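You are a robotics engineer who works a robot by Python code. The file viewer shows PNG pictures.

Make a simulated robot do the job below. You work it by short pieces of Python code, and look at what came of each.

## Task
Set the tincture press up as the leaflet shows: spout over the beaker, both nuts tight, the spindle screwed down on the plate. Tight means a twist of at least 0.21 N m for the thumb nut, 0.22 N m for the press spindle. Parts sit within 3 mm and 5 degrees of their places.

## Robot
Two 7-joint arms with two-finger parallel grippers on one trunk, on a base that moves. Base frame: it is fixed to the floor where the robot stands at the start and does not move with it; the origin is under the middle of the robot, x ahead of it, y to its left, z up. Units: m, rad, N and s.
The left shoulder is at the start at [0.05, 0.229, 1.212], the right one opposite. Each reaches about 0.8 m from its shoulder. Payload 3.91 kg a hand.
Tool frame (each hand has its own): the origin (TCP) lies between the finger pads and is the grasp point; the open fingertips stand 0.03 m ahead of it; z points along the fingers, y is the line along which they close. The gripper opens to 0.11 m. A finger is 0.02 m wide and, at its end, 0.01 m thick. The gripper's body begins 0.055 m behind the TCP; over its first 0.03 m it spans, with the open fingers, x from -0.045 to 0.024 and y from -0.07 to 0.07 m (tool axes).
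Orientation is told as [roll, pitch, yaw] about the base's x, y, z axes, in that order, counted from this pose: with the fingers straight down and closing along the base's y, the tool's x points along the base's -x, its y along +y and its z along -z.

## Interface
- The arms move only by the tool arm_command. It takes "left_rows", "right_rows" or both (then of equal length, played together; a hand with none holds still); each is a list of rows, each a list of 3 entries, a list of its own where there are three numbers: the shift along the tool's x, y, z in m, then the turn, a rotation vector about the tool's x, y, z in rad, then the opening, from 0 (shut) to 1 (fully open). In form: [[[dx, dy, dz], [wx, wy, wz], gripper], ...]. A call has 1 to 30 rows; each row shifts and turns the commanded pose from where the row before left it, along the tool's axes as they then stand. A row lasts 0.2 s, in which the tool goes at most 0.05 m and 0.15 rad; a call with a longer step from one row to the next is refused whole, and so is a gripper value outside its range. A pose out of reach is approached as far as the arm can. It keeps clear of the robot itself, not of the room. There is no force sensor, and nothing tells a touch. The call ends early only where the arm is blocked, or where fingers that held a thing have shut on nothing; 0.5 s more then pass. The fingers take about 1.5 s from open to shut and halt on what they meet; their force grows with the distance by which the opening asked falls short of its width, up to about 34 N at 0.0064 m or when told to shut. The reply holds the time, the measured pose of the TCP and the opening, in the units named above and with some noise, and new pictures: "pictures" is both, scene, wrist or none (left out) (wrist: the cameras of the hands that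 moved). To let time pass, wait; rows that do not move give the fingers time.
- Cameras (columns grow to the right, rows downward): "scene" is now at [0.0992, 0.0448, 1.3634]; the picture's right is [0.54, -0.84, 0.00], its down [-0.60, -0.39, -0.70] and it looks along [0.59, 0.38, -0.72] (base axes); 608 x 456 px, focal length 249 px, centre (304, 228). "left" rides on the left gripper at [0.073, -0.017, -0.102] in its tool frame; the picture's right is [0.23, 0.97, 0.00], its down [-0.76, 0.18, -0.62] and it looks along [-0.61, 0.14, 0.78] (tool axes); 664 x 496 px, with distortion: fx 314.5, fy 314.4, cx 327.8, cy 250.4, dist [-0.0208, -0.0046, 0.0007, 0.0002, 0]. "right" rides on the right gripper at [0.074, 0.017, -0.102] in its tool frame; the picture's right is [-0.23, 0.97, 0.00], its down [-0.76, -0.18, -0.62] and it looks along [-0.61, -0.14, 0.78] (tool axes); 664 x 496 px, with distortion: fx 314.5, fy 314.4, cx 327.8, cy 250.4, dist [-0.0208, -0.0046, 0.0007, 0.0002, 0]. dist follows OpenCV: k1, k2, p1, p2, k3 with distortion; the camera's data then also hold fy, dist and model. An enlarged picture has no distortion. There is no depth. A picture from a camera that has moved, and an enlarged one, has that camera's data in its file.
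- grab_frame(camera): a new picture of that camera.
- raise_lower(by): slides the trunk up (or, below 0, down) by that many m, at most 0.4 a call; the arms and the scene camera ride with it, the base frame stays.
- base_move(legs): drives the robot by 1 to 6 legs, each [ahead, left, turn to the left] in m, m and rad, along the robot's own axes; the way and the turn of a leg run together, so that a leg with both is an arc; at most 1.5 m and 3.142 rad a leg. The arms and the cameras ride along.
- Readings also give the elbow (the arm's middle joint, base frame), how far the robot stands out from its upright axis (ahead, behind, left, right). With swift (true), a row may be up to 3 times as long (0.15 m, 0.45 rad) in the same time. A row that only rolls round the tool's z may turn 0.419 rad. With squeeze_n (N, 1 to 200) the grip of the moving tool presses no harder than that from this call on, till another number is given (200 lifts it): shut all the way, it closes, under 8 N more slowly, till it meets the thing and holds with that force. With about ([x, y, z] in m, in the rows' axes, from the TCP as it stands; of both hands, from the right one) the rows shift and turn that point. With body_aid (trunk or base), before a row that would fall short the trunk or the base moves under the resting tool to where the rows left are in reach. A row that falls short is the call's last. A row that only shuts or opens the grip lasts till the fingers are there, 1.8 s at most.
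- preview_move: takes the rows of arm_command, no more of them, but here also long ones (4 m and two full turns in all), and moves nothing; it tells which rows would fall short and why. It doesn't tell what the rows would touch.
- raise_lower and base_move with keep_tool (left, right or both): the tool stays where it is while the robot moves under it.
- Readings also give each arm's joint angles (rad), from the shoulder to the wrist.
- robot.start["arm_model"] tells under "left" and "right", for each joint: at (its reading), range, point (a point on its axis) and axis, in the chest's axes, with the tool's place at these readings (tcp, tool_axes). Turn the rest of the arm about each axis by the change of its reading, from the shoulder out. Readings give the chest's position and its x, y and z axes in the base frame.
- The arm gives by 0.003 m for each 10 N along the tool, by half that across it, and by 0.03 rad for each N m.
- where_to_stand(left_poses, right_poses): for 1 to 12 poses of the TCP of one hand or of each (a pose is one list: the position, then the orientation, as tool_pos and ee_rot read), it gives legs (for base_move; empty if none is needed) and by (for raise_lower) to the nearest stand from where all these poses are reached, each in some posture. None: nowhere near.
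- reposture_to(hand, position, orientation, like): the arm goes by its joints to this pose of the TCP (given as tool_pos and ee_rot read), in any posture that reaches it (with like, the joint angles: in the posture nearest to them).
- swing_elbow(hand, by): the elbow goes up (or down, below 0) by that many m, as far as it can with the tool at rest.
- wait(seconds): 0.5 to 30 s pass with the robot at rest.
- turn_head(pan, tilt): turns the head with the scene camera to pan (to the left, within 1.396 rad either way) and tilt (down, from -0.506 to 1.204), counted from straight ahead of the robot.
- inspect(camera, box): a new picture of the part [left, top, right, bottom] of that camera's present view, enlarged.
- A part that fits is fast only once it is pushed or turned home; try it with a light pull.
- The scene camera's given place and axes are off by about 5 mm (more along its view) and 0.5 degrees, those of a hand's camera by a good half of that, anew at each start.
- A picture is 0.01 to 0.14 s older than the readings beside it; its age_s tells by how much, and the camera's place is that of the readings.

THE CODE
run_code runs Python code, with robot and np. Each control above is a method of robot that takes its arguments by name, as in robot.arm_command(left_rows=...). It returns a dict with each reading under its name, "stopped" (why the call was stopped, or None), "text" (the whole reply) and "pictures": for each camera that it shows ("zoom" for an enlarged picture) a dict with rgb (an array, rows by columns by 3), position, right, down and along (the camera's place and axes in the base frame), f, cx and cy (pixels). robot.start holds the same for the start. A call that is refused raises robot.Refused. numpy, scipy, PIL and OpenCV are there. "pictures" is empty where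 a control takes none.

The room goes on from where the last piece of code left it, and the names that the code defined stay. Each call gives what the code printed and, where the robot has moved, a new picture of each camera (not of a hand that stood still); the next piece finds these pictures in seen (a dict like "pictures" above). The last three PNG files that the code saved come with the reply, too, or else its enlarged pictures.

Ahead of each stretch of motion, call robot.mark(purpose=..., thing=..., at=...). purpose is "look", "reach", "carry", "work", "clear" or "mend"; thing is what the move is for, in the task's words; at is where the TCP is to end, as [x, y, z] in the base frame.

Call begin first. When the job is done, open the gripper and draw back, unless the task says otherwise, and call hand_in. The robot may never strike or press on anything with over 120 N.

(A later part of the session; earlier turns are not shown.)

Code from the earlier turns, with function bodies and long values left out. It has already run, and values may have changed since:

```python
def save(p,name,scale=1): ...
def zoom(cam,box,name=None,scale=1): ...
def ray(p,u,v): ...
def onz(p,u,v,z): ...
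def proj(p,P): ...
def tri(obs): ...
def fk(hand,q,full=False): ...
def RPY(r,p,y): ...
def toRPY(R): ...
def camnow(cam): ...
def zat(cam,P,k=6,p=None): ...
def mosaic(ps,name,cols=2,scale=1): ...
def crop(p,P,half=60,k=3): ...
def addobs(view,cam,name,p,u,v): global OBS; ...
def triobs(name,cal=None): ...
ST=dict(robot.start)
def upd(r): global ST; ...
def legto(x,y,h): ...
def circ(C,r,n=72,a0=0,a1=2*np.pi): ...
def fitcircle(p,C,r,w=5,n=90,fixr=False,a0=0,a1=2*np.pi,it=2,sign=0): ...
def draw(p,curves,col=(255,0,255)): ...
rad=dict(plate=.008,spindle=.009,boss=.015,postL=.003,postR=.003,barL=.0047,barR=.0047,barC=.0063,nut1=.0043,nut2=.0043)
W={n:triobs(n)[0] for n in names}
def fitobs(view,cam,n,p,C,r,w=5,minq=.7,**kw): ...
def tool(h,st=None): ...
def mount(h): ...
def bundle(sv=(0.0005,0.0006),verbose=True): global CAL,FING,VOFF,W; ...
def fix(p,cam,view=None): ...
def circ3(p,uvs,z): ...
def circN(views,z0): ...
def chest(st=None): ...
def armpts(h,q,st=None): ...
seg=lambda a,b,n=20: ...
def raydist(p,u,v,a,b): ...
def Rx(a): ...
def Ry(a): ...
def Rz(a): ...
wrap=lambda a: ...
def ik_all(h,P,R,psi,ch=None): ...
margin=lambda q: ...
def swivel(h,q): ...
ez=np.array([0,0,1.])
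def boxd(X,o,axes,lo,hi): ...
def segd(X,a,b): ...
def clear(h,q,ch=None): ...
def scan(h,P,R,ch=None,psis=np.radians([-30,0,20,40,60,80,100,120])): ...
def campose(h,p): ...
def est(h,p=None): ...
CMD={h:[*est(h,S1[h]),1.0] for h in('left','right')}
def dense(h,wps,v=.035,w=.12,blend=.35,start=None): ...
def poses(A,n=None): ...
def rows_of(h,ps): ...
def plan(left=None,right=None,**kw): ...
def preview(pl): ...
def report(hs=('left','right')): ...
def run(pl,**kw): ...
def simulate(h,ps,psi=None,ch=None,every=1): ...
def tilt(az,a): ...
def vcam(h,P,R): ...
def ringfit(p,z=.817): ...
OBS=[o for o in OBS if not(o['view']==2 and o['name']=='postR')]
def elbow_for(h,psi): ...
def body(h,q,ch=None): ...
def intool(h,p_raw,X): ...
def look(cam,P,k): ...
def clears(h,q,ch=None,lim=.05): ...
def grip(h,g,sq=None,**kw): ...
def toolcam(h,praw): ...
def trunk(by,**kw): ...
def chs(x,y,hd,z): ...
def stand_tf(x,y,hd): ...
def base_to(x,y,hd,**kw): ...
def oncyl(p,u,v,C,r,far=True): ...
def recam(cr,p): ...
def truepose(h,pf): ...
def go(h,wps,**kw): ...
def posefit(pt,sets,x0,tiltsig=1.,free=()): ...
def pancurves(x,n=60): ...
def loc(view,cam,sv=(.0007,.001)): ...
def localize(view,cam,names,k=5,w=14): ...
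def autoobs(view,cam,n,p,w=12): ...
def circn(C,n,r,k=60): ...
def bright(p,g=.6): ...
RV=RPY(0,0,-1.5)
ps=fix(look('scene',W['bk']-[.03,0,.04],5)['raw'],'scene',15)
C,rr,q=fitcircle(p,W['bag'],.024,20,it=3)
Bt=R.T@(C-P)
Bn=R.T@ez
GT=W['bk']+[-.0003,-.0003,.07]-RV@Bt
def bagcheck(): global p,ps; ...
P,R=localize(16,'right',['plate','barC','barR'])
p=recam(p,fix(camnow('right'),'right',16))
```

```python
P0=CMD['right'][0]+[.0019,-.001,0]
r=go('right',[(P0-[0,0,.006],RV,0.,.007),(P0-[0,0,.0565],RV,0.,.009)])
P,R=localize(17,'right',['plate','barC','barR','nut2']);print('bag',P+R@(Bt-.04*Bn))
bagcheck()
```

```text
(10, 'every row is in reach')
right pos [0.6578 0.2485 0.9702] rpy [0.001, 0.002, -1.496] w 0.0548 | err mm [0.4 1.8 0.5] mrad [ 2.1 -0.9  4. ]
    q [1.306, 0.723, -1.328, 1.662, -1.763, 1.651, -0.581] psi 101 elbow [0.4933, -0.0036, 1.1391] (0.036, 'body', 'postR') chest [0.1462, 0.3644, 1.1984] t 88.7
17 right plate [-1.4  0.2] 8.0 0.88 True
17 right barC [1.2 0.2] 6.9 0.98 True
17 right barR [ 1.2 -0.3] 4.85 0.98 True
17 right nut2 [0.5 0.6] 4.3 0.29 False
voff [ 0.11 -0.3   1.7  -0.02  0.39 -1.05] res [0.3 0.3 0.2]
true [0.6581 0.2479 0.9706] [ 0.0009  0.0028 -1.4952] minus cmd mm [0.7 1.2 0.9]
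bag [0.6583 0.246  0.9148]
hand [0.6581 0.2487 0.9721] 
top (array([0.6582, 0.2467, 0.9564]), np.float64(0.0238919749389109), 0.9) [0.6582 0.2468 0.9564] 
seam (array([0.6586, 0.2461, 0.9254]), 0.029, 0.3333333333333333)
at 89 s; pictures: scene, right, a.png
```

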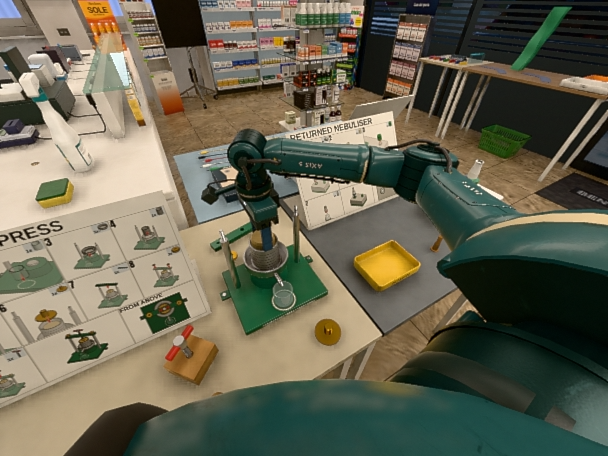

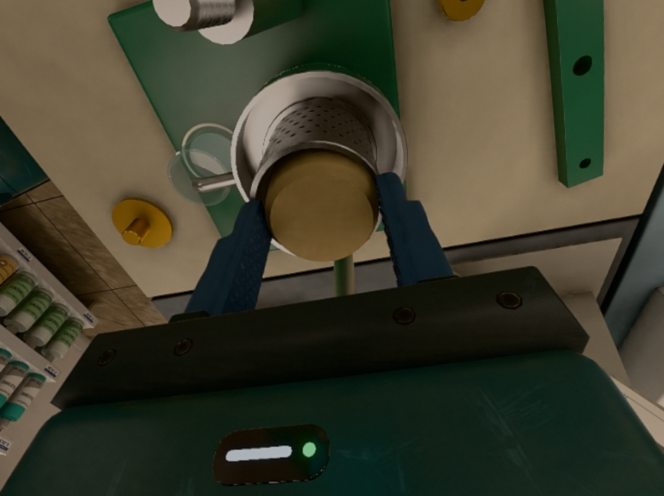

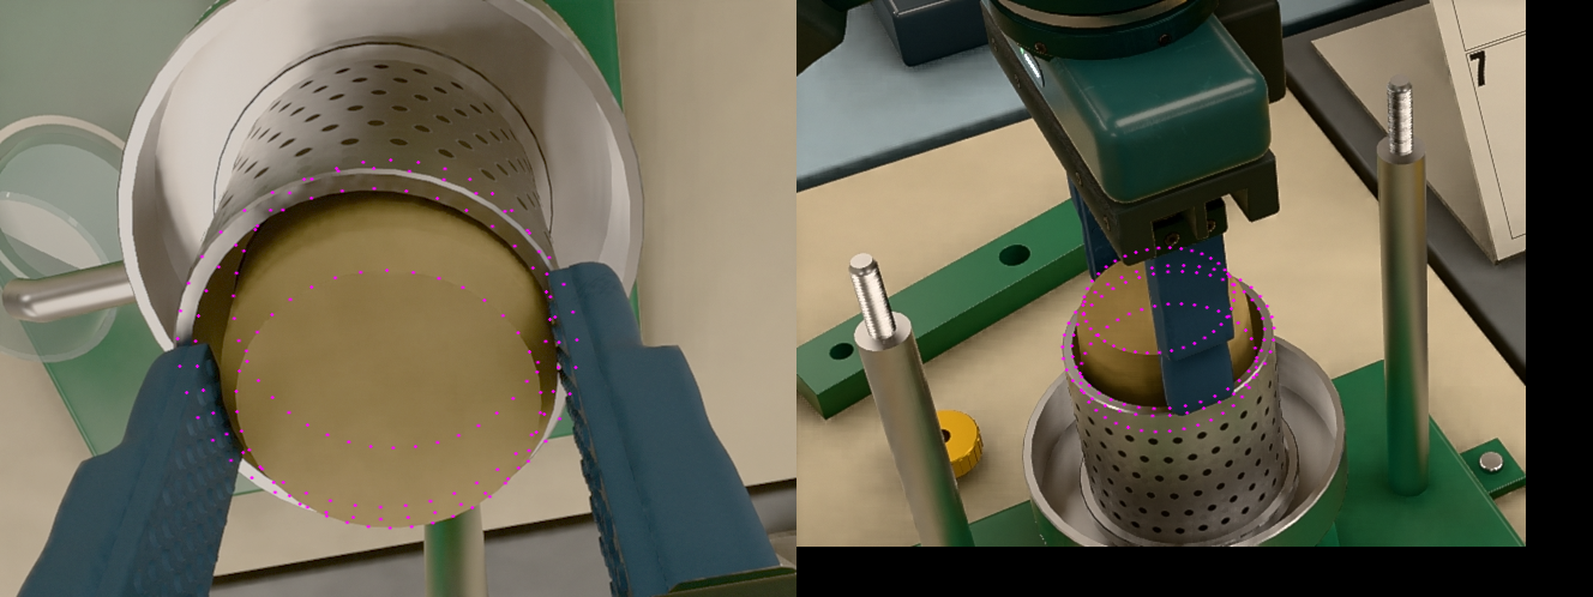

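```python
P0=CMD['right'][0].copy();d=np.array([-.0031,-.0006,.0002])
r=run({'right':[(P0+d*.5,RV,0.),(P0+d,RV,0.)]})
P,R=localize(18,'right',['plate','barC','barR']);print('bag',P+R@(Bt-.04*Bn),W['boss'])
bagcheck()
```

```text
right pos [0.6537 0.2473 0.9703] rpy [0.0, 0.0, -1.494] w 0.055 | err mm [-0.6  1.2  0.4] mrad [0. 0. 6.]
    q [1.304, 0.731, -1.328, 1.682, -1.761, 1.655, -0.572] psi 101 elbow [0.4924, -0.0065, 1.1386] (0.035, 'body', 'postR') chest [0.1462, 0.3642, 1.1983] t 89.3
18 right plate [-1.2 -0.4] 8.0 0.89 True
18 right barC [0.5 0.2] 6.9 1.0 True
18 right barR [0.6 0. ] 4.85 0.94 True
voff [ 0.13 -0.34  1.05  0.1   0.11  0.55] res [0.3 0.2 0.2]
true [0.6548 0.247  0.9705] [-0.0006  0.001  -1.495 ] minus cmd mm [0.5 0.9 0.6]
bag [0.6549 0.2451 0.9148] [0.6547 0.245  0.8667]
hand [0.6547 0.2474 0.9715] 
top (array([0.6548, 0.2454, 0.9558]), np.float64(0.023913277652770352), 0.9333333333333333) [0.6548 0.2454 0.9558] 
seam (array([0.6555, 0.2452, 0.9248]), 0.029, 0.4111111111111111)
at 89 s; pictures: scene, right, a.png
```

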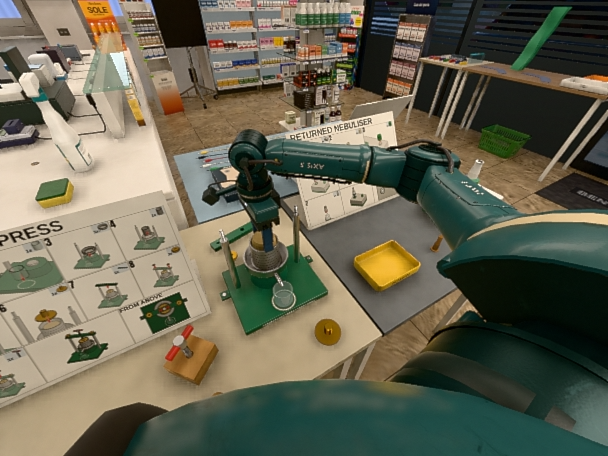

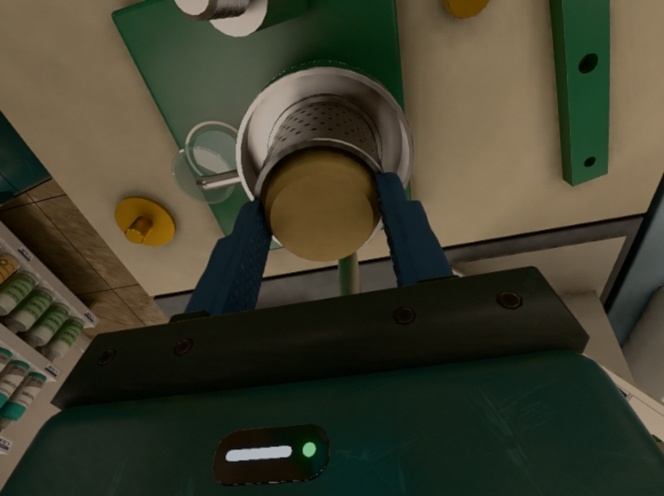

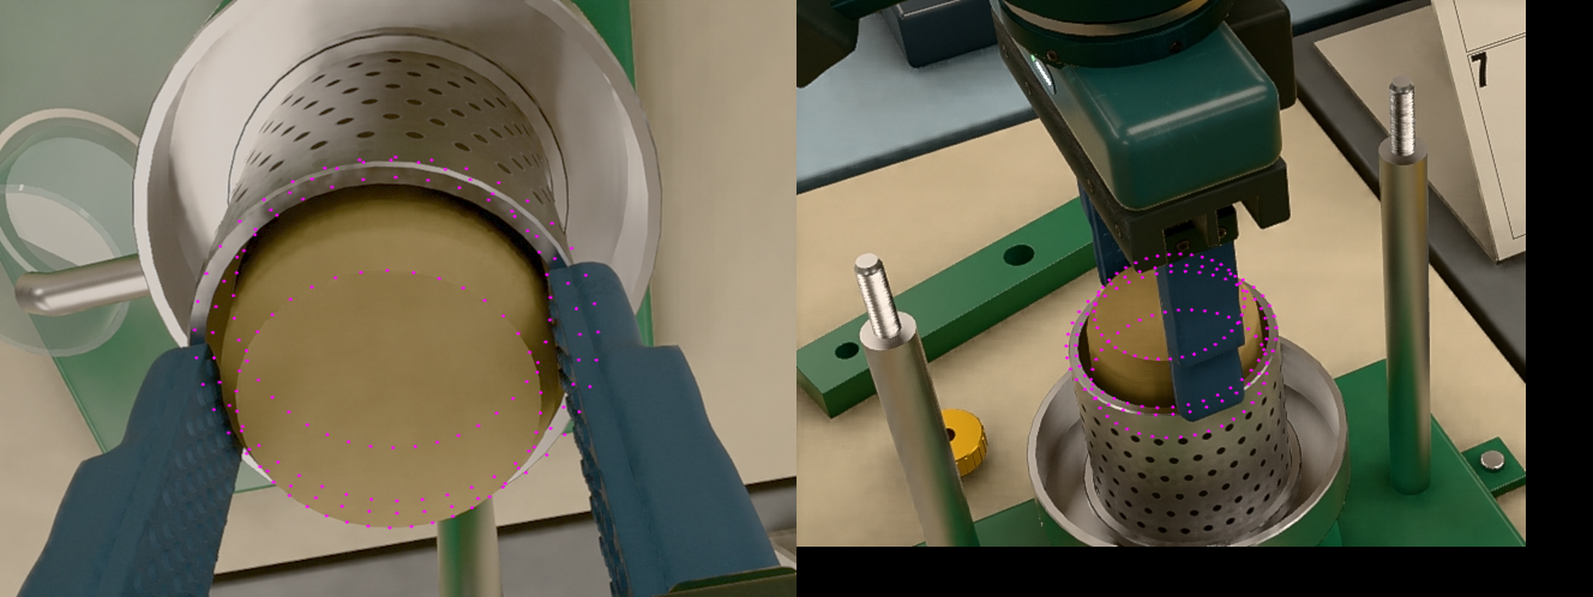

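```python
robot.mark(purpose='clear',thing='herb bag',at=[.64,.245,1.02])
r=grip('right',.57)
P,R=localize(19,'right',['plate','barC','barR']);localize(19,'scene',['postL','postR','spindle'],k=6)
p=fix(zoom('right',[235,105,415,265]),'right',19);ps=fix(look('scene',W['bk'],6)['raw'],'scene',19)
for z in(.9315,.9325,.9335): print(fitcircle(p,[.655,.245,z],.0239,7,it=3),fitcircle(ps,[.655,.245,z],.0239,3,fixr=True))
print(fitcircle(ps,W['bk'],.031,3,sign=1))
cv=[circ(W['bk'],.031,40),circ([*W['boss'][:2],.9325],.0239,40)]
mosaic([draw(bright(p),cv),draw(crop(ps,W['bk'],110,2.2),cv)],'a.png',scale=1.2)
```

```text
right pos [0.6536 0.2474 0.9703] rpy [0.0, 0.0, -1.494] w 0.0631 | err mm [-0.7  1.3  0.4] mrad [0. 0. 6.]
    q [1.304, 0.731, -1.328, 1.682, -1.761, 1.655, -0.572] psi 101 elbow [0.4924, -0.0065, 1.1386] (0.035, 'body', 'postR') chest [0.1462, 0.3643, 1.1983] t 89.9
19 right plate [-0.2 -0.2] 8.0 0.87 True
19 right barC [1.5 0.3] 6.9 0.99 True
19 right barR [1.5 0.1] 4.85 0.98 True
voff [-0.57 -0.19  1.21 -0.1  -0.2   0.18] res [0.2 0.5 0.4]
true [0.654  0.2469 0.9705] [-0.0015  0.0011 -1.4948] minus cmd mm [-0.3  0.8  0.6]
19 scene postL [0.6 0.1] 3.0 1.0 True
19 scene postR [0.5 0.1] 3.0 0.86 True
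19 scene spindle [0.6 0.2] 9.0 1.0 True
voff [ 0.22  0.19 -0.18 -0.14  0.16 -0.27] res [0.1 0.1 0.2]
(array([0.654 , 0.2441, 0.9315]), np.float64(0.02416569157095196), 1.0) (array([0.6549, 0.2447, 0.9315]), 0.0239, 0.6555555555555556)
(array([0.6541, 0.2446, 0.9325]), np.float64(0.02399840462875071), 1.0) (array([0.654 , 0.2449, 0.9325]), 0.0239, 0.6111111111111112)
(array([0.6542, 0.2452, 0.9335]), np.float64(0.023831604937229692), 1.0) (array([0.6531, 0.245 , 0.9335]), 0.0239, 0.6888888888888889)
(array([0.655 , 0.2455, 0.9405]), np.float64(0.030861128552374346), 0.6888888888888889)
at 90 s; pictures: scene, right, a.png
```

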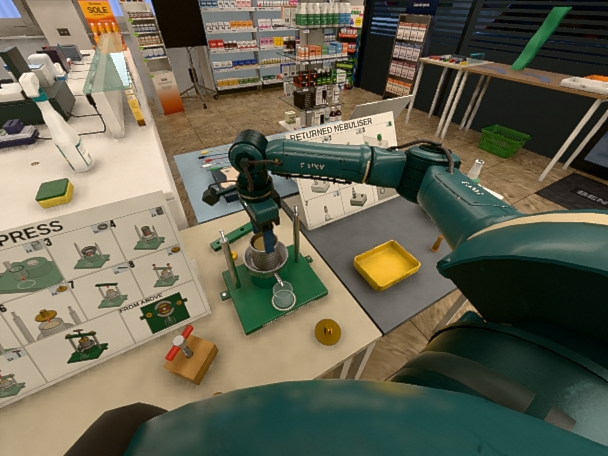

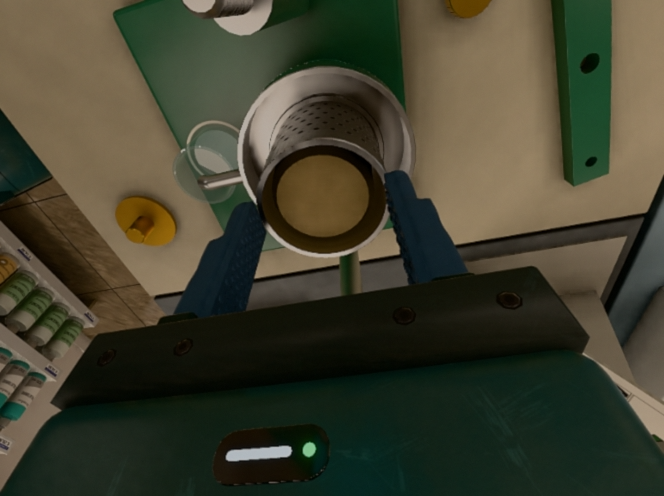

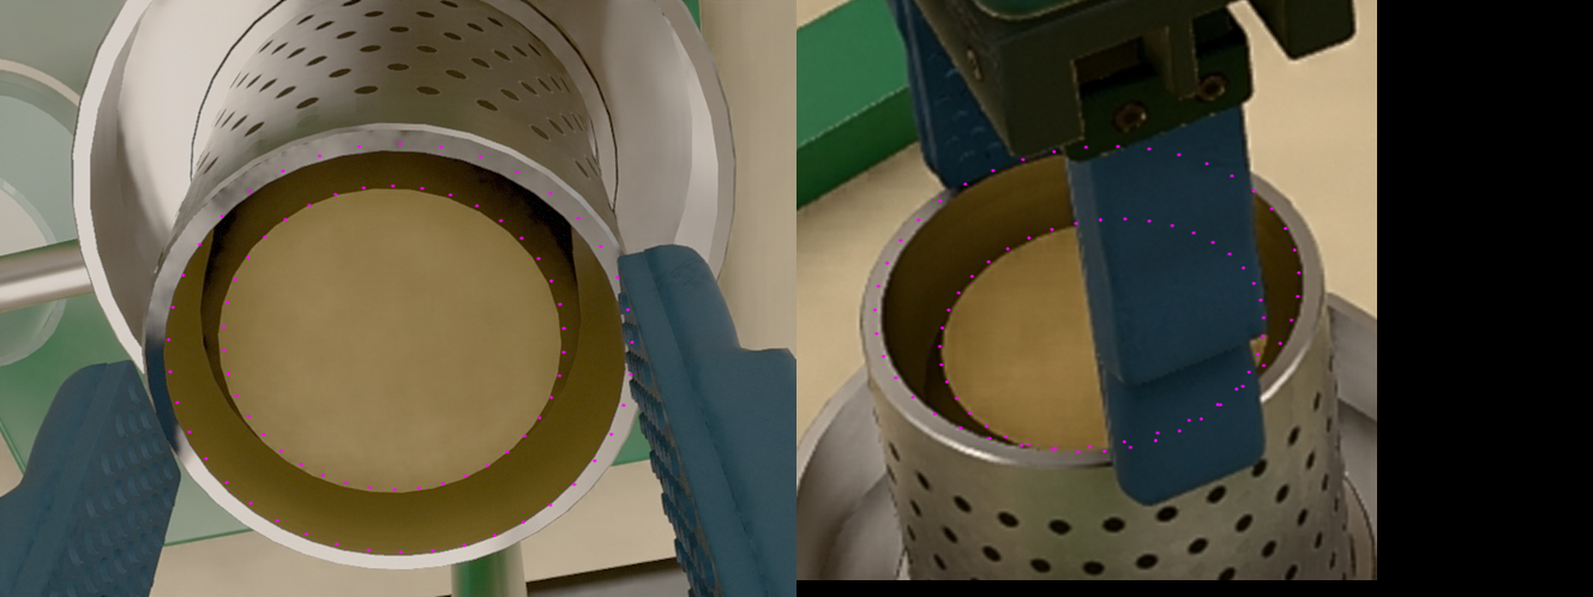

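```python
print(fitcircle(p,[.655,.2455,.9405],.031,4,sign=1));W['bk']=np.array([.6551,.2455,.9405])
OBS=[o for o in OBS if o['name']!='bag']
CMD['right'][0]=CMD['right'][0]+[.0002,.0009,.0006]
GPL=np.array([*W['plate'][:2],.842]);P0=CMD['right'][0]
robot.mark(purpose='reach',thing='pressure plate',at=[float(v) for v in GPL])
wps=[(P0+[-.005,0,.035],RV,.57,.025),([.50,.195,.985],RV,.38),(GPL+[0,0,.07],RV,.38),(GPL+[0,0,.034],RV,.38,.02)]
simulate('right',plan(right=wps+[(GPL,RV)],blend=.5)['right'],every=2)
r=go('right',wps,blend=.5)
p=look('right',W['plate'],3);C,rr,q=fitcircle(p,W['plate']-[0,0,.0242],.0299,12,it=3,a0=np.pi*.9,a1=2.1*np.pi,fixr=True);P,R=truepose('right',p);print(C,rr,q,'plate-hand',C-P)
C2=fitcircle(p,C+[0,0,.0242],.008,5,fixr=True);print(C2,C2[0]-P)
save(draw(p,[circ(C,rr),circ(C2[0],.008,30)]),'a.png')
```

```text
(array([0.6551, 0.2453, 0.9405]), np.float64(0.030902778802174874), 0.9111111111111111)
0 [0.654 0.247 0.972] [ 1.31  0.73 -1.33  1.68 -1.76  1.66 -0.57] 0.35 (0.037, 'body', 'postR')
2 [0.647 0.245 0.989] [ 1.34  0.75 -1.32  1.72 -1.73  1.69 -0.54] 0.32 (0.045, 'body', 'postR')
4 [0.605 0.232 0.999] [ 1.32  0.85 -1.29  1.91 -1.7   1.71 -0.45] 0.3 (0.045, 'body', 'postR')
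6 [0.543 0.21  0.99 ] [ 1.22  0.99 -1.23  2.17 -1.7   1.71 -0.34] 0.29 (0.066, 'body', 'postR')
8 [0.491 0.191 0.964] [ 1.03  1.1  -1.16  2.37 -1.79  1.69 -0.28] 0.15 (0.098, 'body', 'stack')
10 [0.461 0.179 0.915] [ 0.75  1.15 -1.09  2.43 -1.99  1.62 -0.29] 0.08 (0.098, 'body', 'stack')
12 [0.454 0.177 0.87 ] [ 0.59  1.13 -1.1   2.38 -2.15  1.54 -0.32] 0.13 (0.071, 'body', 'stack')
14 [0.454 0.177 0.844] [ 0.53  1.1  -1.12  2.33 -2.22  1.49 -0.34] 0.19 (0.053, 'body', 'stack')
15 [0.454 0.177 0.842] [ 0.53  1.1  -1.12  2.32 -2.23  1.49 -0.34] 0.19 (0.052, 'body', 'stack')
(15, 'every row is in reach')
right pos [0.4532 0.1766 0.8743] rpy [-0.003, 0.001, -1.495] w 0.0408 | err mm [-0.9 -0.1 -1.7] mrad [0.8 3.1 5. ]
    q [0.972, 1.173, -1.501, 2.384, -2.084, 1.412, -0.244] psi 91 elbow [0.3843, -0.1102, 1.1225] (0.074, 'body', 'stack') chest [0.1462, 0.3643, 1.1984] t 93.4
[0.4533 0.1769 0.8066] 0.0299 0.9333333333333333 plate-hand [-0.0002 -0.0014 -0.0686]
(array([0.4534, 0.1771, 0.8308]), 0.008, 0.9777777777777777) [-0.0002 -0.0012 -0.0444]
at 93 s; pictures: scene, right, a.png
```

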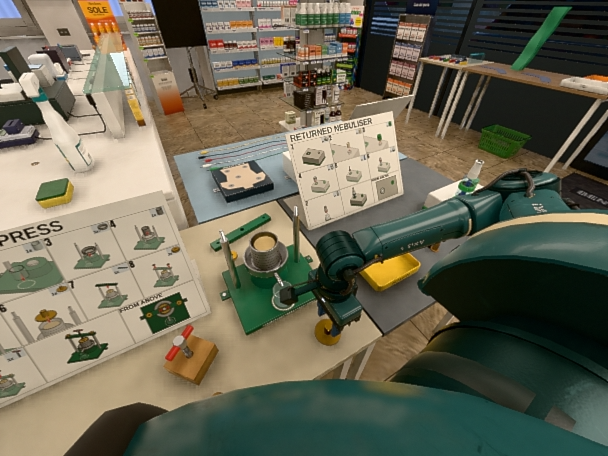

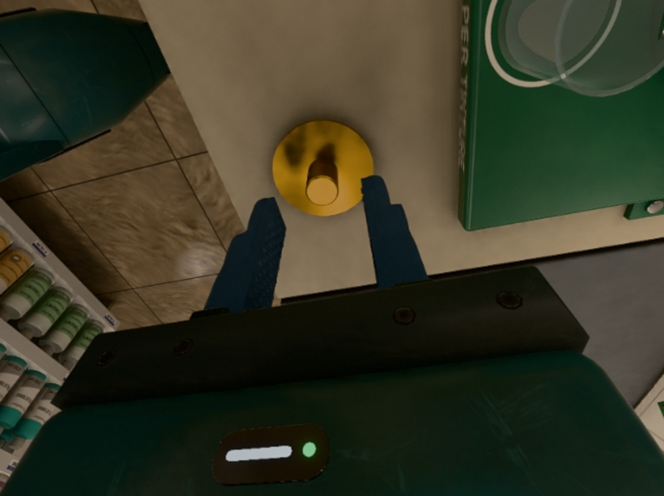

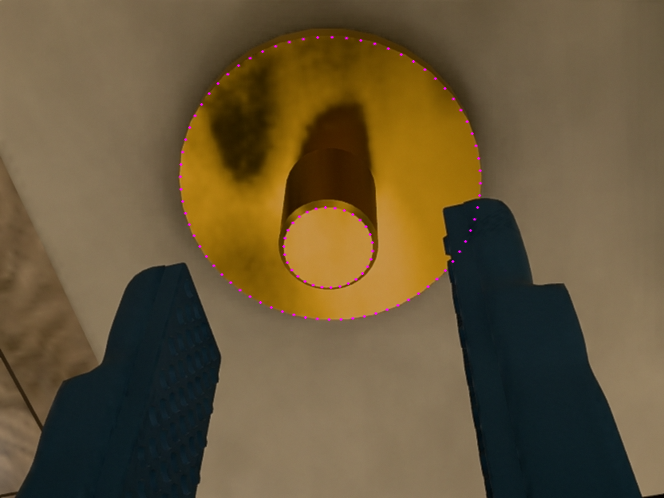

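```python
r=go('right',[(CMD['right'][0]+[-.0003,-.0012,-.0335],RV,.3)],v=.02)
r=grip('right',0.,22)
def platefit(p,P,R,Lt):
    K=P+R@Lt
    a=fitcircle(p,K,.008,5,it=3);b=fitcircle(p,K-[0,0,.0242],.0299,6,it=3,fixr=True);print('knob',a[0]-P,a[1:],'disc',b[0]-P,b[1:]);return a[0],b[0]
p=fix(zoom('right',[235,110,415,255]),'right');P,R=truepose('right',p)
K,D=platefit(p,P,R,R.T@np.array([0,0,.8308-P[2]]));Lt=R.T@(K-P);Dt=R.T@(D-P);PL0=draw(p,[circ(D,.0299),circ(K,.008,30)])
assert .015<ST['right_gripper_width']<.0195
GT=W['bk']+[0,0,.010]-RV@Dt;print(GT)
robot.mark(purpose='carry',thing='pressure plate',at=[float(GT[0]),float(GT[1]),float(GT[2]-.012)])
r=go('right',[([.468,.18,.90],RV,0.,.025),([.555,.21,1.005],RV),([GT[0]-.004,GT[1],1.012],RV),(GT,RV,None,.01)],blend=.5)
P,R=localize(20,'right',['barC','barR','nut2'])
p=fix(zoom('right',[235,110,415,255]),'right',20);K,D=platefit(p,P,R,Lt);print(D,P+R@Dt)
ps=look('scene',W['bk']+[0,0,.01],6)
cv=[circ(W['bk'],.031,40),circ(D,.0299,40)]
mosaic([PL0,draw(bright(p),cv),draw(crop(ps,W['bk'],110,2.2),cv)],'a.png')
```

```text
(5, 'every row is in reach')
right pos [0.4539 0.1757 0.8408] rpy [-0.002, 0.001, -1.495] w 0.0334 | err mm [ 0.1  0.2 -1.7] mrad [0.9 2.1 5. ]
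    q [0.902, 1.148, -1.541, 2.318, -2.176, 1.346, -0.253] psi 90 elbow [0.3863, -0.1075, 1.1088] (0.052, 'body', 'stack') chest [0.1462, 0.3643, 1.1984] t 94.6
right pos [0.454  0.1756 0.8409] rpy [-0.002, 0.001, -1.495] w 0.0176 | err mm [ 0.2  0.1 -1.6] mrad [0.9 2.1 5. ]
    q [0.902, 1.148, -1.541, 2.32, -2.178, 1.346, -0.253] psi 90 elbow [0.3863, -0.1075, 1.1088] (0.052, 'body', 'stack') chest [0.1462, 0.3643, 1.1984] t 95.8
knob [ 0.0001  0.0002 -0.0089] (np.float64(0.008100785203755316), 0.4444444444444444) disc [-0.0001  0.001  -0.0331] (0.0299, 0.4777777777777778)
[0.6552 0.2445 0.9836]
(17, 'every row is in reach')
right pos [0.6548 0.2448 0.982 ] rpy [-0.002, 0.0, -1.495] w 0.0176 | err mm [-0.4  0.3 -1.6] mrad [-0.1  2.   5. ]
    q [1.337, 0.735, -1.328, 1.681, -1.735, 1.672, -0.574] psi 101 elbow [0.4969, -0.0059, 1.1463] (0.041, 'body', 'postR') chest [0.1464, 0.3661, 1.1964] t 99.4
20 right barC [0.3 1.5] 6.9 1.0 True
20 right barR [0.5 1.7] 4.85 1.0 True
20 right nut2 [-0.4 -4. ] 4.3 0.14 False
voff [-0.25  1.22  0.62 -0.34 -0.59  0.37] res [0.4 0.6]
true [0.6552 0.2454 0.9824] [ 0.0011 -0.0024 -1.4942] minus cmd mm [ 0.   0.9 -1.2]
knob [ 0.0005  0.0007 -0.0089] (np.float64(0.007870412903398667), 0.4666666666666667) disc [-0.0001  0.0007 -0.0331] (0.0299, 0.5222222222222223)
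[0.6551 0.2461 0.9493] [0.6552 0.2463 0.9493]
at 99 s; pictures: scene, right, a.png
```

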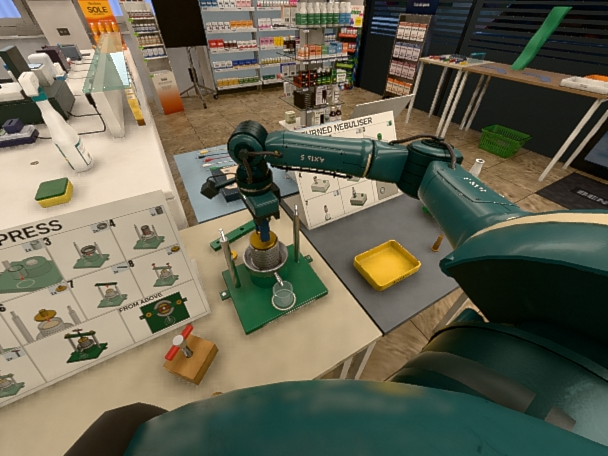

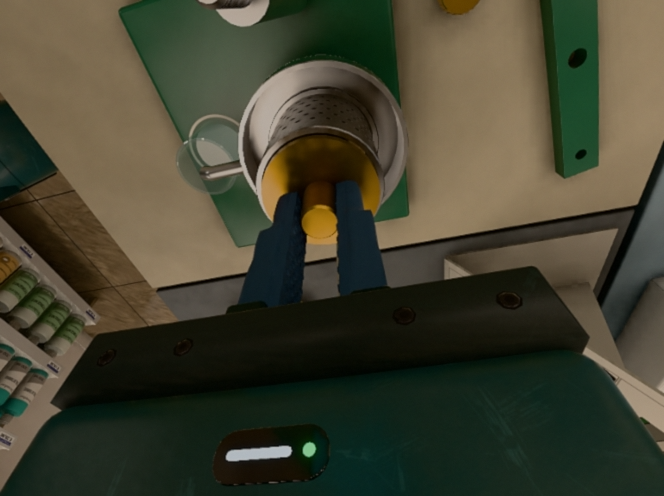

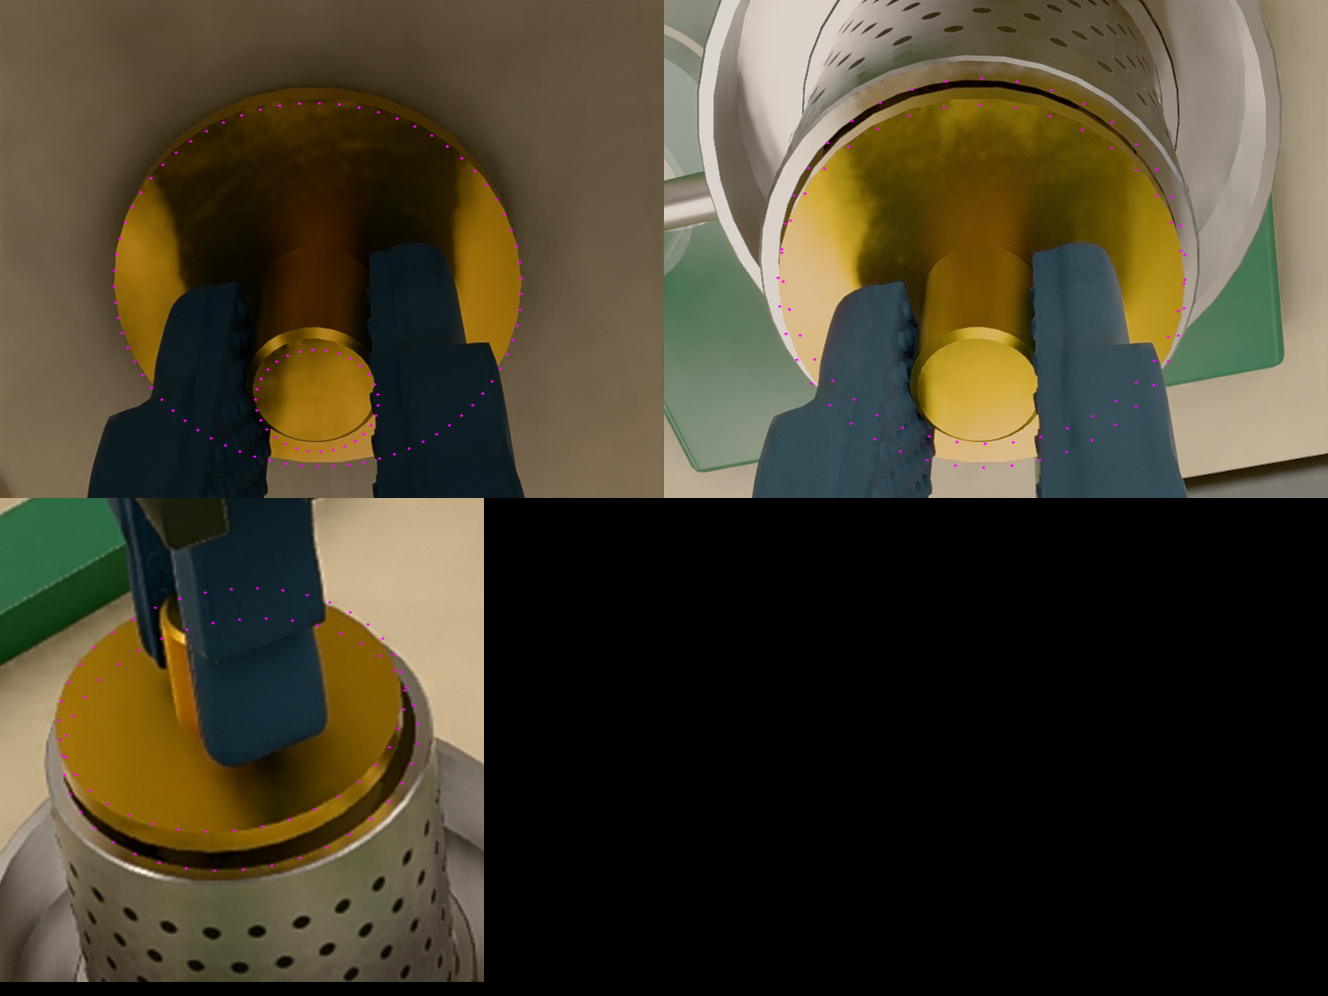

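```python
xd=posefit(p,[(.0299,0,[(314,99),(115,280),(521,280),(316,462)]),(.008,.0242,[(314,338),(314,440),(254,390),(374.5,390)])],[*D,0,0])
xd=posefit(p,[(.0299,0,[(314,99),(115,280),(521,280),(316,462)]),(.008,.0242,[(314,338),(314,440),(254,390),(374.5,390)])],[*D,0,0],tiltsig=.003)
print(fitcircle(p,xd[:3],.0299,3,fixr=True),xd[:3]-P)
print(fitcircle(p,W['bk'],.0309,3,fixr=True,a0=-.3,a1=3.3,sign=1),circ3(p,[(96,255),(536,255),(316,55),(160,116),(470,112)],.9398))
print(fitcircle(fix(ps['raw'],'scene',19),xd[:3],.0299,2.5,fixr=True),fitcircle(fix(ps['raw'],'scene',19),W['bk'],.0309,2.5,fixr=True,a0=1.5,a1=5,sign=1))
```

```text
fit [ 0.6552  0.2464  0.948  -0.0066 -0.0013] sd [0.0001 0.0003 0.0005 0.0055 0.0083] res mm [-0.   0.1  0.1  0.  -0.  -0.1 -0.1 -0.1]
fit [ 0.6552  0.2465  0.9481 -0.0015 -0.0001] sd [0.0001 0.0003 0.0005 0.0031 0.0028] res mm [-0.1  0.   0.1  0.2  0.1 -0.1 -0.1 -0.2]
(array([0.6551, 0.2464, 0.9481]), 0.0299, 0.7777777777777778) [-0.0001  0.0011 -0.0343]
(array([0.6545, 0.2455, 0.9405]), 0.0309, 0.8333333333333334) (array([0.6547, 0.2456, 0.9398]), np.float64(0.03385218699485376))
(array([0.6557, 0.2465, 0.9481]), 0.0299, 0.7888888888888889) (array([0.655 , 0.2455, 0.9405]), 0.0309, 0.9666666666666667)
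at 99 s; pictures: none, as the robot has not moved
```

```python
Dt=R.T@(xd[:3]-P)
P0=CMD['right'][0]+[-.0006,-.00095,0]
r=run({'right':[(P0,RV,0.),(P0-[0,0,.0005],RV,0.),(P0-[0,0,.002],RV,0.),(P0-[0,0,.0045],RV,0.)]})
P,R=localize(21,'right',['barC','barR']);print(P+R@Dt)
if (P-CMD['right'][0])[2]<.0005:
    r=run({'right':[(P0-[0,0,.0075],RV,0.),(P0-[0,0,.0103],RV,0.)]})
P,R=localize(22,'right',['barC','barR']);print(P+R@Dt)
p=fix(zoom('right',[235,110,415,255]),'right',22);ps=look('scene',W['bk']+[0,0,.01],6)
cv=[circ(P+R@Dt,.0299,40)]
mosaic([draw(bright(p),cv),crop(ps,W['bk'],110,2.2)],'a.png')
```

```text
right pos [0.655  0.2442 0.9781] rpy [-0.002, 0.001, -1.495] w 0.0176 | err mm [ 0.4  0.7 -1. ] mrad [0.9 2.1 5. ]
    q [1.33, 0.742, -1.332, 1.684, -1.74, 1.663, -0.576] psi 100 elbow [0.4925, -0.008, 1.1433] (0.037, 'body', 'postR') chest [0.1464, 0.3661, 1.1964] t 100.6
21 right barC [-0.2  0.8] 6.9 1.0 True
21 right barR [-0.2  0.8] 4.85 1.0 True
voff [ 0.21  0.52  0.3  -0.21 -0.07  0.23] res [0.3 0.2]
true [0.6546 0.2434 0.979 ] [ 0.0011 -0.0007 -1.495 ] minus cmd mm [ 0.  -0.1 -0.1]
[0.6545 0.2446 0.9447]
right pos [0.6549 0.2431 0.9727] rpy [-0.002, 0.001, -1.495] w 0.0176 | err mm [ 0.3 -0.4 -0.6] mrad [0.9 2.1 5. ]
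    q [1.319, 0.744, -1.335, 1.684, -1.747, 1.655, -0.576] psi 100 elbow [0.4945, -0.0099, 1.1412] (0.033, 'body', 'postR') chest [0.1464, 0.3661, 1.1964] t 101.4
22 right barC [0.3 0.3] 6.9 1.0 True
22 right barR [0.5 0.1] 4.85 0.99 True
voff [-0.07  0.06  0.37 -0.02 -0.24  0.01] res [0.3 0.3]
true [0.6546 0.2431 0.9731] [-0.001  -0.0022 -1.4953] minus cmd mm [-0.  -0.4 -0.2]
[0.6544 0.2442 0.9388]
at 101 s; pictures: scene, right, a.png
```

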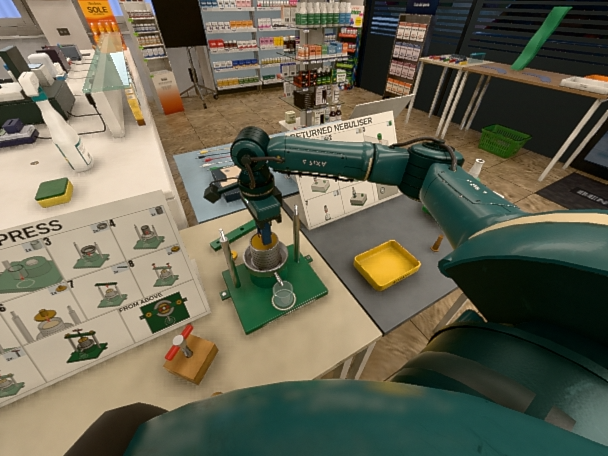

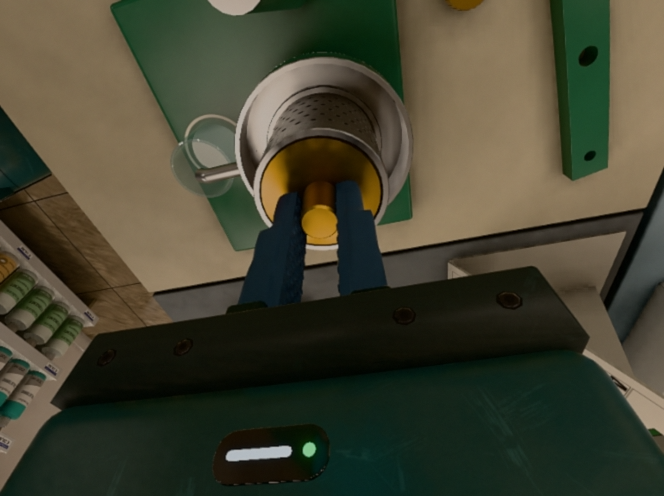

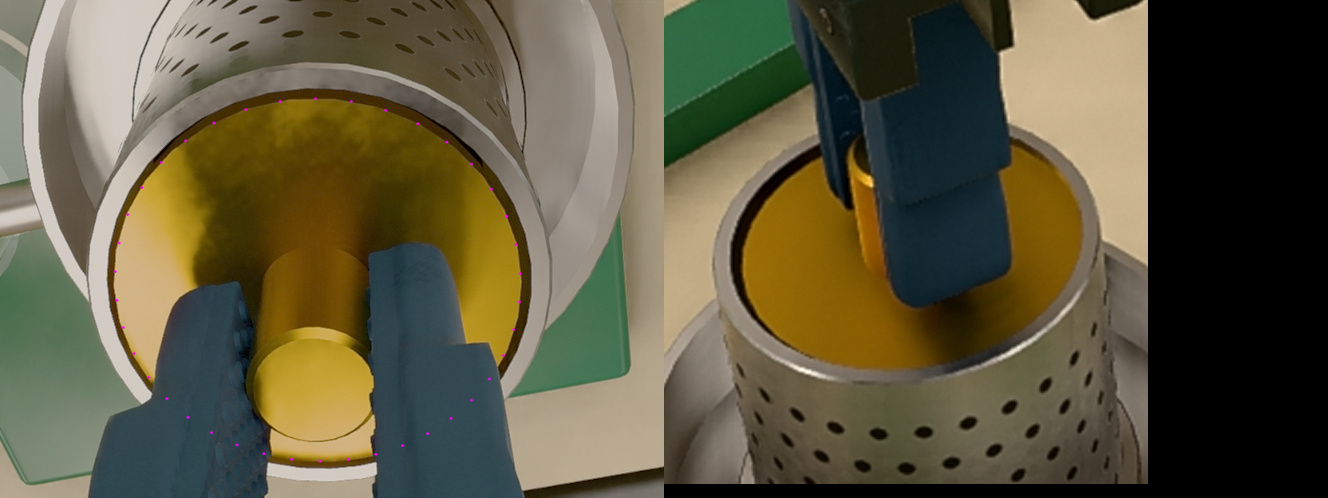

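```python
P0=CMD['right'][0]+[0,.0005,-.0004]
robot.mark(purpose='clear',thing='pressure plate',at=[.655,.245,1.06])
r=run({'right':[(P0,RV,0.),(P0,RV,.3)]})
W['plate_old']=W['plate'].copy()
def cl2(P,R,ch,psis):
    out=[]
    for psi in psis:
        so=[q for q in ik_all('right',np.array(P),R,np.radians(psi),ch) if q[5]>0 and q[0]>0]
        if so: q=max(so,key=margin);out.append((psi,np.round(q[[0,1,2,3,5,6]],2).tolist(),clear('right',q,ch)))
    return out
for hd,y,z in((35,.36,1.197),(38,.42,1.197),(40,.45,1.197),(40,.42,1.24)):
    ch=chs(.15,y,np.radians(hd),z);print(hd,y,z,ch[0]+ch[1]@[.05,-.229,0])
    for n,P,yw in(('bar',[.8485,.2786,.8325],-1.246),('nut2',[.7627,.3192,.8325],-1.5),('nut1',[.423,.427,.8325],-1.5),('spin',[.518,.4566,.96],-1.5),('postR',[.66,.16,1.03],-1.5),('top',[.655,.245,1.12],-1.5)):
        for o in cl2(P,RPY(0,0,yw),ch,(70,90)): print('   ',n,*o)
```

```text
right pos [0.6528 0.2447 0.9726] rpy [-0.002, 0.0, -1.495] w 0.0333 | err mm [-1.8  0.7 -0.3] mrad [-0.1  2.   5. ]
    q [1.318, 0.738, -1.337, 1.684, -1.751, 1.653, -0.572] psi 100 elbow [0.4925, -0.0076, 1.1389] (0.035, 'body', 'postR') chest [0.1463, 0.3661, 1.1965] t 102.1
35 0.36 1.197 [0.3223 0.2011 1.197 ]
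    bar 70 [1.36, 0.9, -1.85, 0.96, 1.13, -1.24] (0.049, 'elbow', 'postR')
    bar 90 [1.11, 0.9, -1.34, 0.96, 1.29, -1.24] (0.017, 'elbow', 'postR')
    nut2 70 [1.44, 1.0, -1.96, 1.42, 1.07, -0.59] (0.013, 'body', 'stack')
    nut2 90 [1.03, 1.01, -1.34, 1.42, 1.3, -0.62] (0.008, 'elbow', 'postR')
    nut1 70 [1.55, 0.44, -2.26, 2.24, 1.06, 0.9] (0.002, 'body', 'spindle')
    nut1 90 [1.24, 0.6, -1.94, 2.24, 1.33, 0.73] (0.002, 'body', 'spindle')
    spin 70 [1.86, 0.66, -2.05, 2.15, 1.19, 0.4] (0.102, 'body', 'spindle')
    spin 90 [1.47, 0.74, -1.63, 2.15, 1.51, 0.38] (0.099, 'upper', 'postR')
    postR 70 [0.46, 1.94, -0.62, 2.09, 1.3, -0.74] (0.063, 'body', 'postR')
    postR 90 [1.38, 1.76, -1.32, 2.09, 1.6, -0.69] (0.063, 'body', 'postR')
    top 70 [3.11, 1.11, -3.01, 2.04, 1.45, -0.55] (0.159, 'body', 'postR')
    top 90 [2.75, 1.38, -2.47, 2.04, 1.73, -0.44] (0.159, 'body', 'postR')
38 0.42 1.197 [0.3304 0.2703 1.197 ]
    bar 70 [1.3, 1.12, -1.78, 1.06, 1.11, -1.31] (0.05, 'elbow', 'postR')
    bar 90 [0.91, 1.1, -1.13, 1.06, 1.29, -1.32] (0.014, 'elbow', 'postR')
    nut2 70 [1.39, 1.24, -1.91, 1.53, 1.06, -0.67] (0.013, 'body', 'stack')
    nut2 90 [0.69, 1.21, -0.99, 1.53, 1.3, -0.71] (0.009, 'elbow', 'postR')
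    nut1 70 [1.52, 0.68, -2.36, 2.42, 1.1, 0.96] (0.002, 'body', 'spindle')
    nut1 90 [1.15, 0.86, -1.97, 2.42, 1.35, 0.73] (0.002, 'body', 'spindle')
    spin 70 [1.97, 0.92, -2.21, 2.36, 1.18, 0.4] (0.102, 'body', 'spindle')
    spin 90 [1.43, 1.03, -1.61, 2.36, 1.51, 0.36] (0.099, 'upper', 'postR')
    postR 70 [0.86, 2.09, -1.07, 2.06, 1.3, -0.95] (0.063, 'body', 'postR')
    postR 90 [1.48, 1.99, -1.44, 2.06, 1.6, -0.91] (0.063, 'body', 'postR')
    top 70 [0.49, 2.1, -0.43, 2.08, 1.45, -0.75] (0.159, 'body', 'postR')
    top 90 [0.86, 1.84, -0.6, 2.08, 1.73, -0.63] (0.159, 'body', 'postR')
40 0.45 1.197 [0.3355 0.3067 1.197 ]
    bar 70 [1.22, 1.24, -1.7, 1.09, 1.11, -1.37] (0.051, 'elbow', 'postR')
    bar 90 [0.73, 1.19, -0.93, 1.09, 1.29, -1.37] (0.014, 'elbow', 'postR')
    nut2 70 [1.3, 1.37, -1.82, 1.56, 1.06, -0.73] (0.013, 'body', 'stack')
    nut2 90 [0.33, 1.28, -0.62, 1.56, 1.3, -0.78] (0.012, 'elbow', 'postR')
    nut1 70 [1.48, 0.83, -2.42, 2.5, 1.14, 0.95] (0.002, 'body', 'spindle')
    nut1 90 [1.03, 1.02, -1.93, 2.5, 1.36, 0.69] (0.002, 'body', 'spindle')
    spin 70 [2.09, 1.07, -2.36, 2.46, 1.18, 0.37] (0.102, 'body', 'spindle')
    spin 90 [1.37, 1.2, -1.57, 2.46, 1.51, 0.32] (0.101, 'upper', 'postR')
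    postR 70 [0.98, 2.18, -1.21, 2.03, 1.31, -1.07] (0.063, 'body', 'postR')
    postR 90 [1.5, 2.11, -1.46, 2.03, 1.6, -1.03] (0.063, 'body', 'postR')
    top 70 [0.68, 2.19, -0.66, 2.08, 1.45, -0.86] (0.159, 'body', 'postR')
    top 90 [1.1, 1.97, -0.85, 2.08, 1.73, -0.75] (0.159, 'body', 'postR')
40 0.42 1.24 [0.3355 0.2767 1.24  ]
    bar 70 [1.1, 1.11, -1.63, 0.98, 1.05, -1.35] (0.062, 'elbow', 'postR')
    bar 90 [0.76, 1.07, -1.02, 0.98, 1.22, -1.36] (0.029, 'elbow', 'postR')
    nut2 70 [1.12, 1.24, -1.7, 1.46, 1.0, -0.69] (0.013, 'body', 'stack')
    nut2 90 [0.5, 1.17, -0.85, 1.46, 1.23, -0.74] (0.013, 'body', 'stack')
    nut1 70 [1.39, 0.68, -2.39, 2.33, 1.07, 1.0] (0.002, 'body', 'spindle')
    nut1 90 [1.03, 0.87, -1.99, 2.33, 1.28, 0.73] (0.002, 'body', 'spindle')
    spin 70 [1.84, 0.95, -2.25, 2.35, 1.14, 0.45] (0.102, 'body', 'spindle')
    spin 90 [1.28, 1.07, -1.63, 2.35, 1.45, 0.37] (0.102, 'body', 'spindle')
    postR 70 [1.01, 2.08, -1.31, 2.07, 1.24, -0.94] (0.063, 'body', 'postR')
    postR 90 [1.64, 2.06, -1.68, 2.07, 1.54, -0.93] (0.063, 'body', 'postR')
    top 70 [0.62, 2.08, -0.66, 2.14, 1.37, -0.72] (0.159, 'body', 'postR')
    top 90 [1.2, 1.87, -1.03, 2.14, 1.67, -0.64] (0.159, 'body', 'postR')
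at 102 s; pictures: scene, right
```

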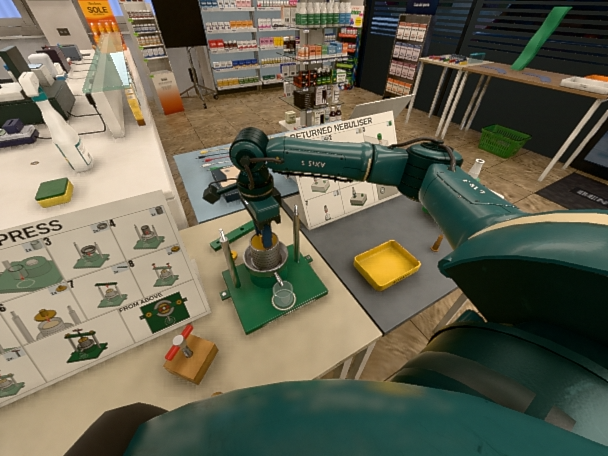

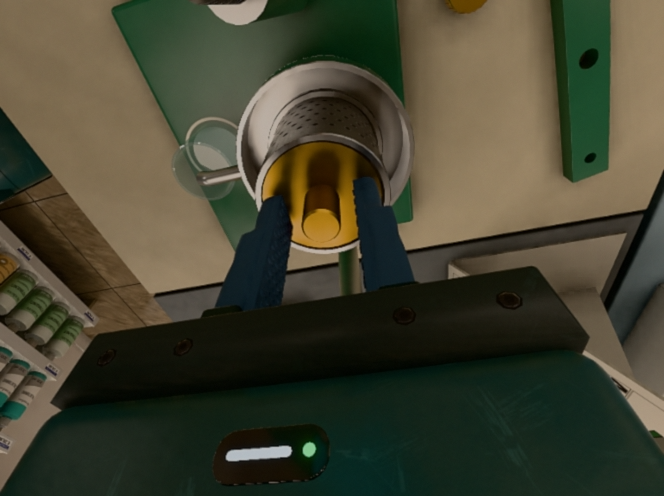

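```python
P0=CMD['right'][0]
r=go('right',[(P0+[0,0,.04],RV,.3,.025),([.69,.25,1.065],RPY(0,0,-1.42),.45)])
robot.mark(purpose='reach',thing='crossbar',at=[.8485,.2786,.8325])
r=base_to(.15,.385,np.radians(37),keep_tool='right')
rad['knob']=.008;W['knob']=np.array([.6544,.2446,.9628])
P,R=localize(23,'right',['barC','barR','knob']);localize(23,'scene',['postL','postR','barL','barC','knob'],k=6)
CMD['right'][0]=P.copy();CMD['right'][1]=RPY(0,0,toRPY(R)[2]-.002)
for d in(.075,.07,.065): print(d,proj(vcam('right',np.zeros(3),np.eye(3)),np.array([d-.005,-.004,.016+.005])))
```

```text
(7, 'every row is in reach')
right pos [0.6905 0.249  1.0633] rpy [-0.001, 0.0, -1.419] w 0.0486 | err mm [ 0.5 -1.  -1.7] mrad [-0.2  1.   1. ]
    q [1.492, 0.646, -1.272, 1.494, -1.655, 1.815, -0.738] psi 103 elbow [0.5134, 0.0152, 1.1814] (0.105, 'body', 'postR') chest [0.1463, 0.366, 1.1964] t 104.0
[0.010927934576892732, 0.01621293903160466, 0.4900433357215732] None [0.1497, 0.3818, 0.648]
left pos [0.2133 0.8373 1.1311] rpy [0.0, -0.004, 1.518] w 0.0684 | err mm [ 1.2 -1.1  2. ] mrad [ 4.  -0.2 -3.1]
    q [-0.183, 1.96, 0.463, 2.185, 2.028, -1.555, 1.607] psi 77 elbow [-0.087, 0.8464, 1.3166] (0.463, 'body', 'leaflet') chest [0.1488, 0.3831, 1.1968] t 108.6
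right pos [0.6898 0.2492 1.064 ] rpy [0.003, 0.002, -1.418] w 0.0486 | err mm [-0.2 -0.8 -1. ] mrad [ 2.4 -2.7  2. ]
    q [1.347, 1.559, -1.155, 1.984, -1.499, 1.744, -0.644] psi 96 elbow [0.5321, -0.0023, 1.1998] (0.105, 'body', 'postR') chest [0.1488, 0.3831, 1.1968] t 108.6
23 right barC [1.4 0.3] 6.9 1.0 True
23 right barR [1.4 0.2] 4.85 1.0 True
23 right knob [1.  0.2] 8.0 1.0 True
voff [-0.9   0.11  0.49 -0.12 -0.64 -0.25] res [0.1 0.2 0.1]
true [0.6898 0.2504 1.0637] [ 0.0042  0.0002 -1.4175] minus cmd mm [-0.2  0.4 -1.3]
23 scene postL [-0.1 -0.2] 3.0 0.87 True
23 scene postR [-0.2 -0.3] 3.0 0.86 True
23 scene barL [-0.1 -0.1] 4.85 1.0 True
23 scene barC [-0.2 -0.2] 6.9 1.0 True
23 scene knob [-0.1 -0.5] 8.0 0.69 False
voff [-0.09 -0.05  0.21  0.05 -0.11 -0.15] res [0.1 0.2 0.2 0.2]
0.075 [[265.5122  31.8847]]
0.07 [[270.7599  49.7613]]
0.065 [[275.7106  66.6263]]
at 109 s; pictures: scene, right, left, 500_zoom.png, 502_zoom.png, 504_zoom.png
```

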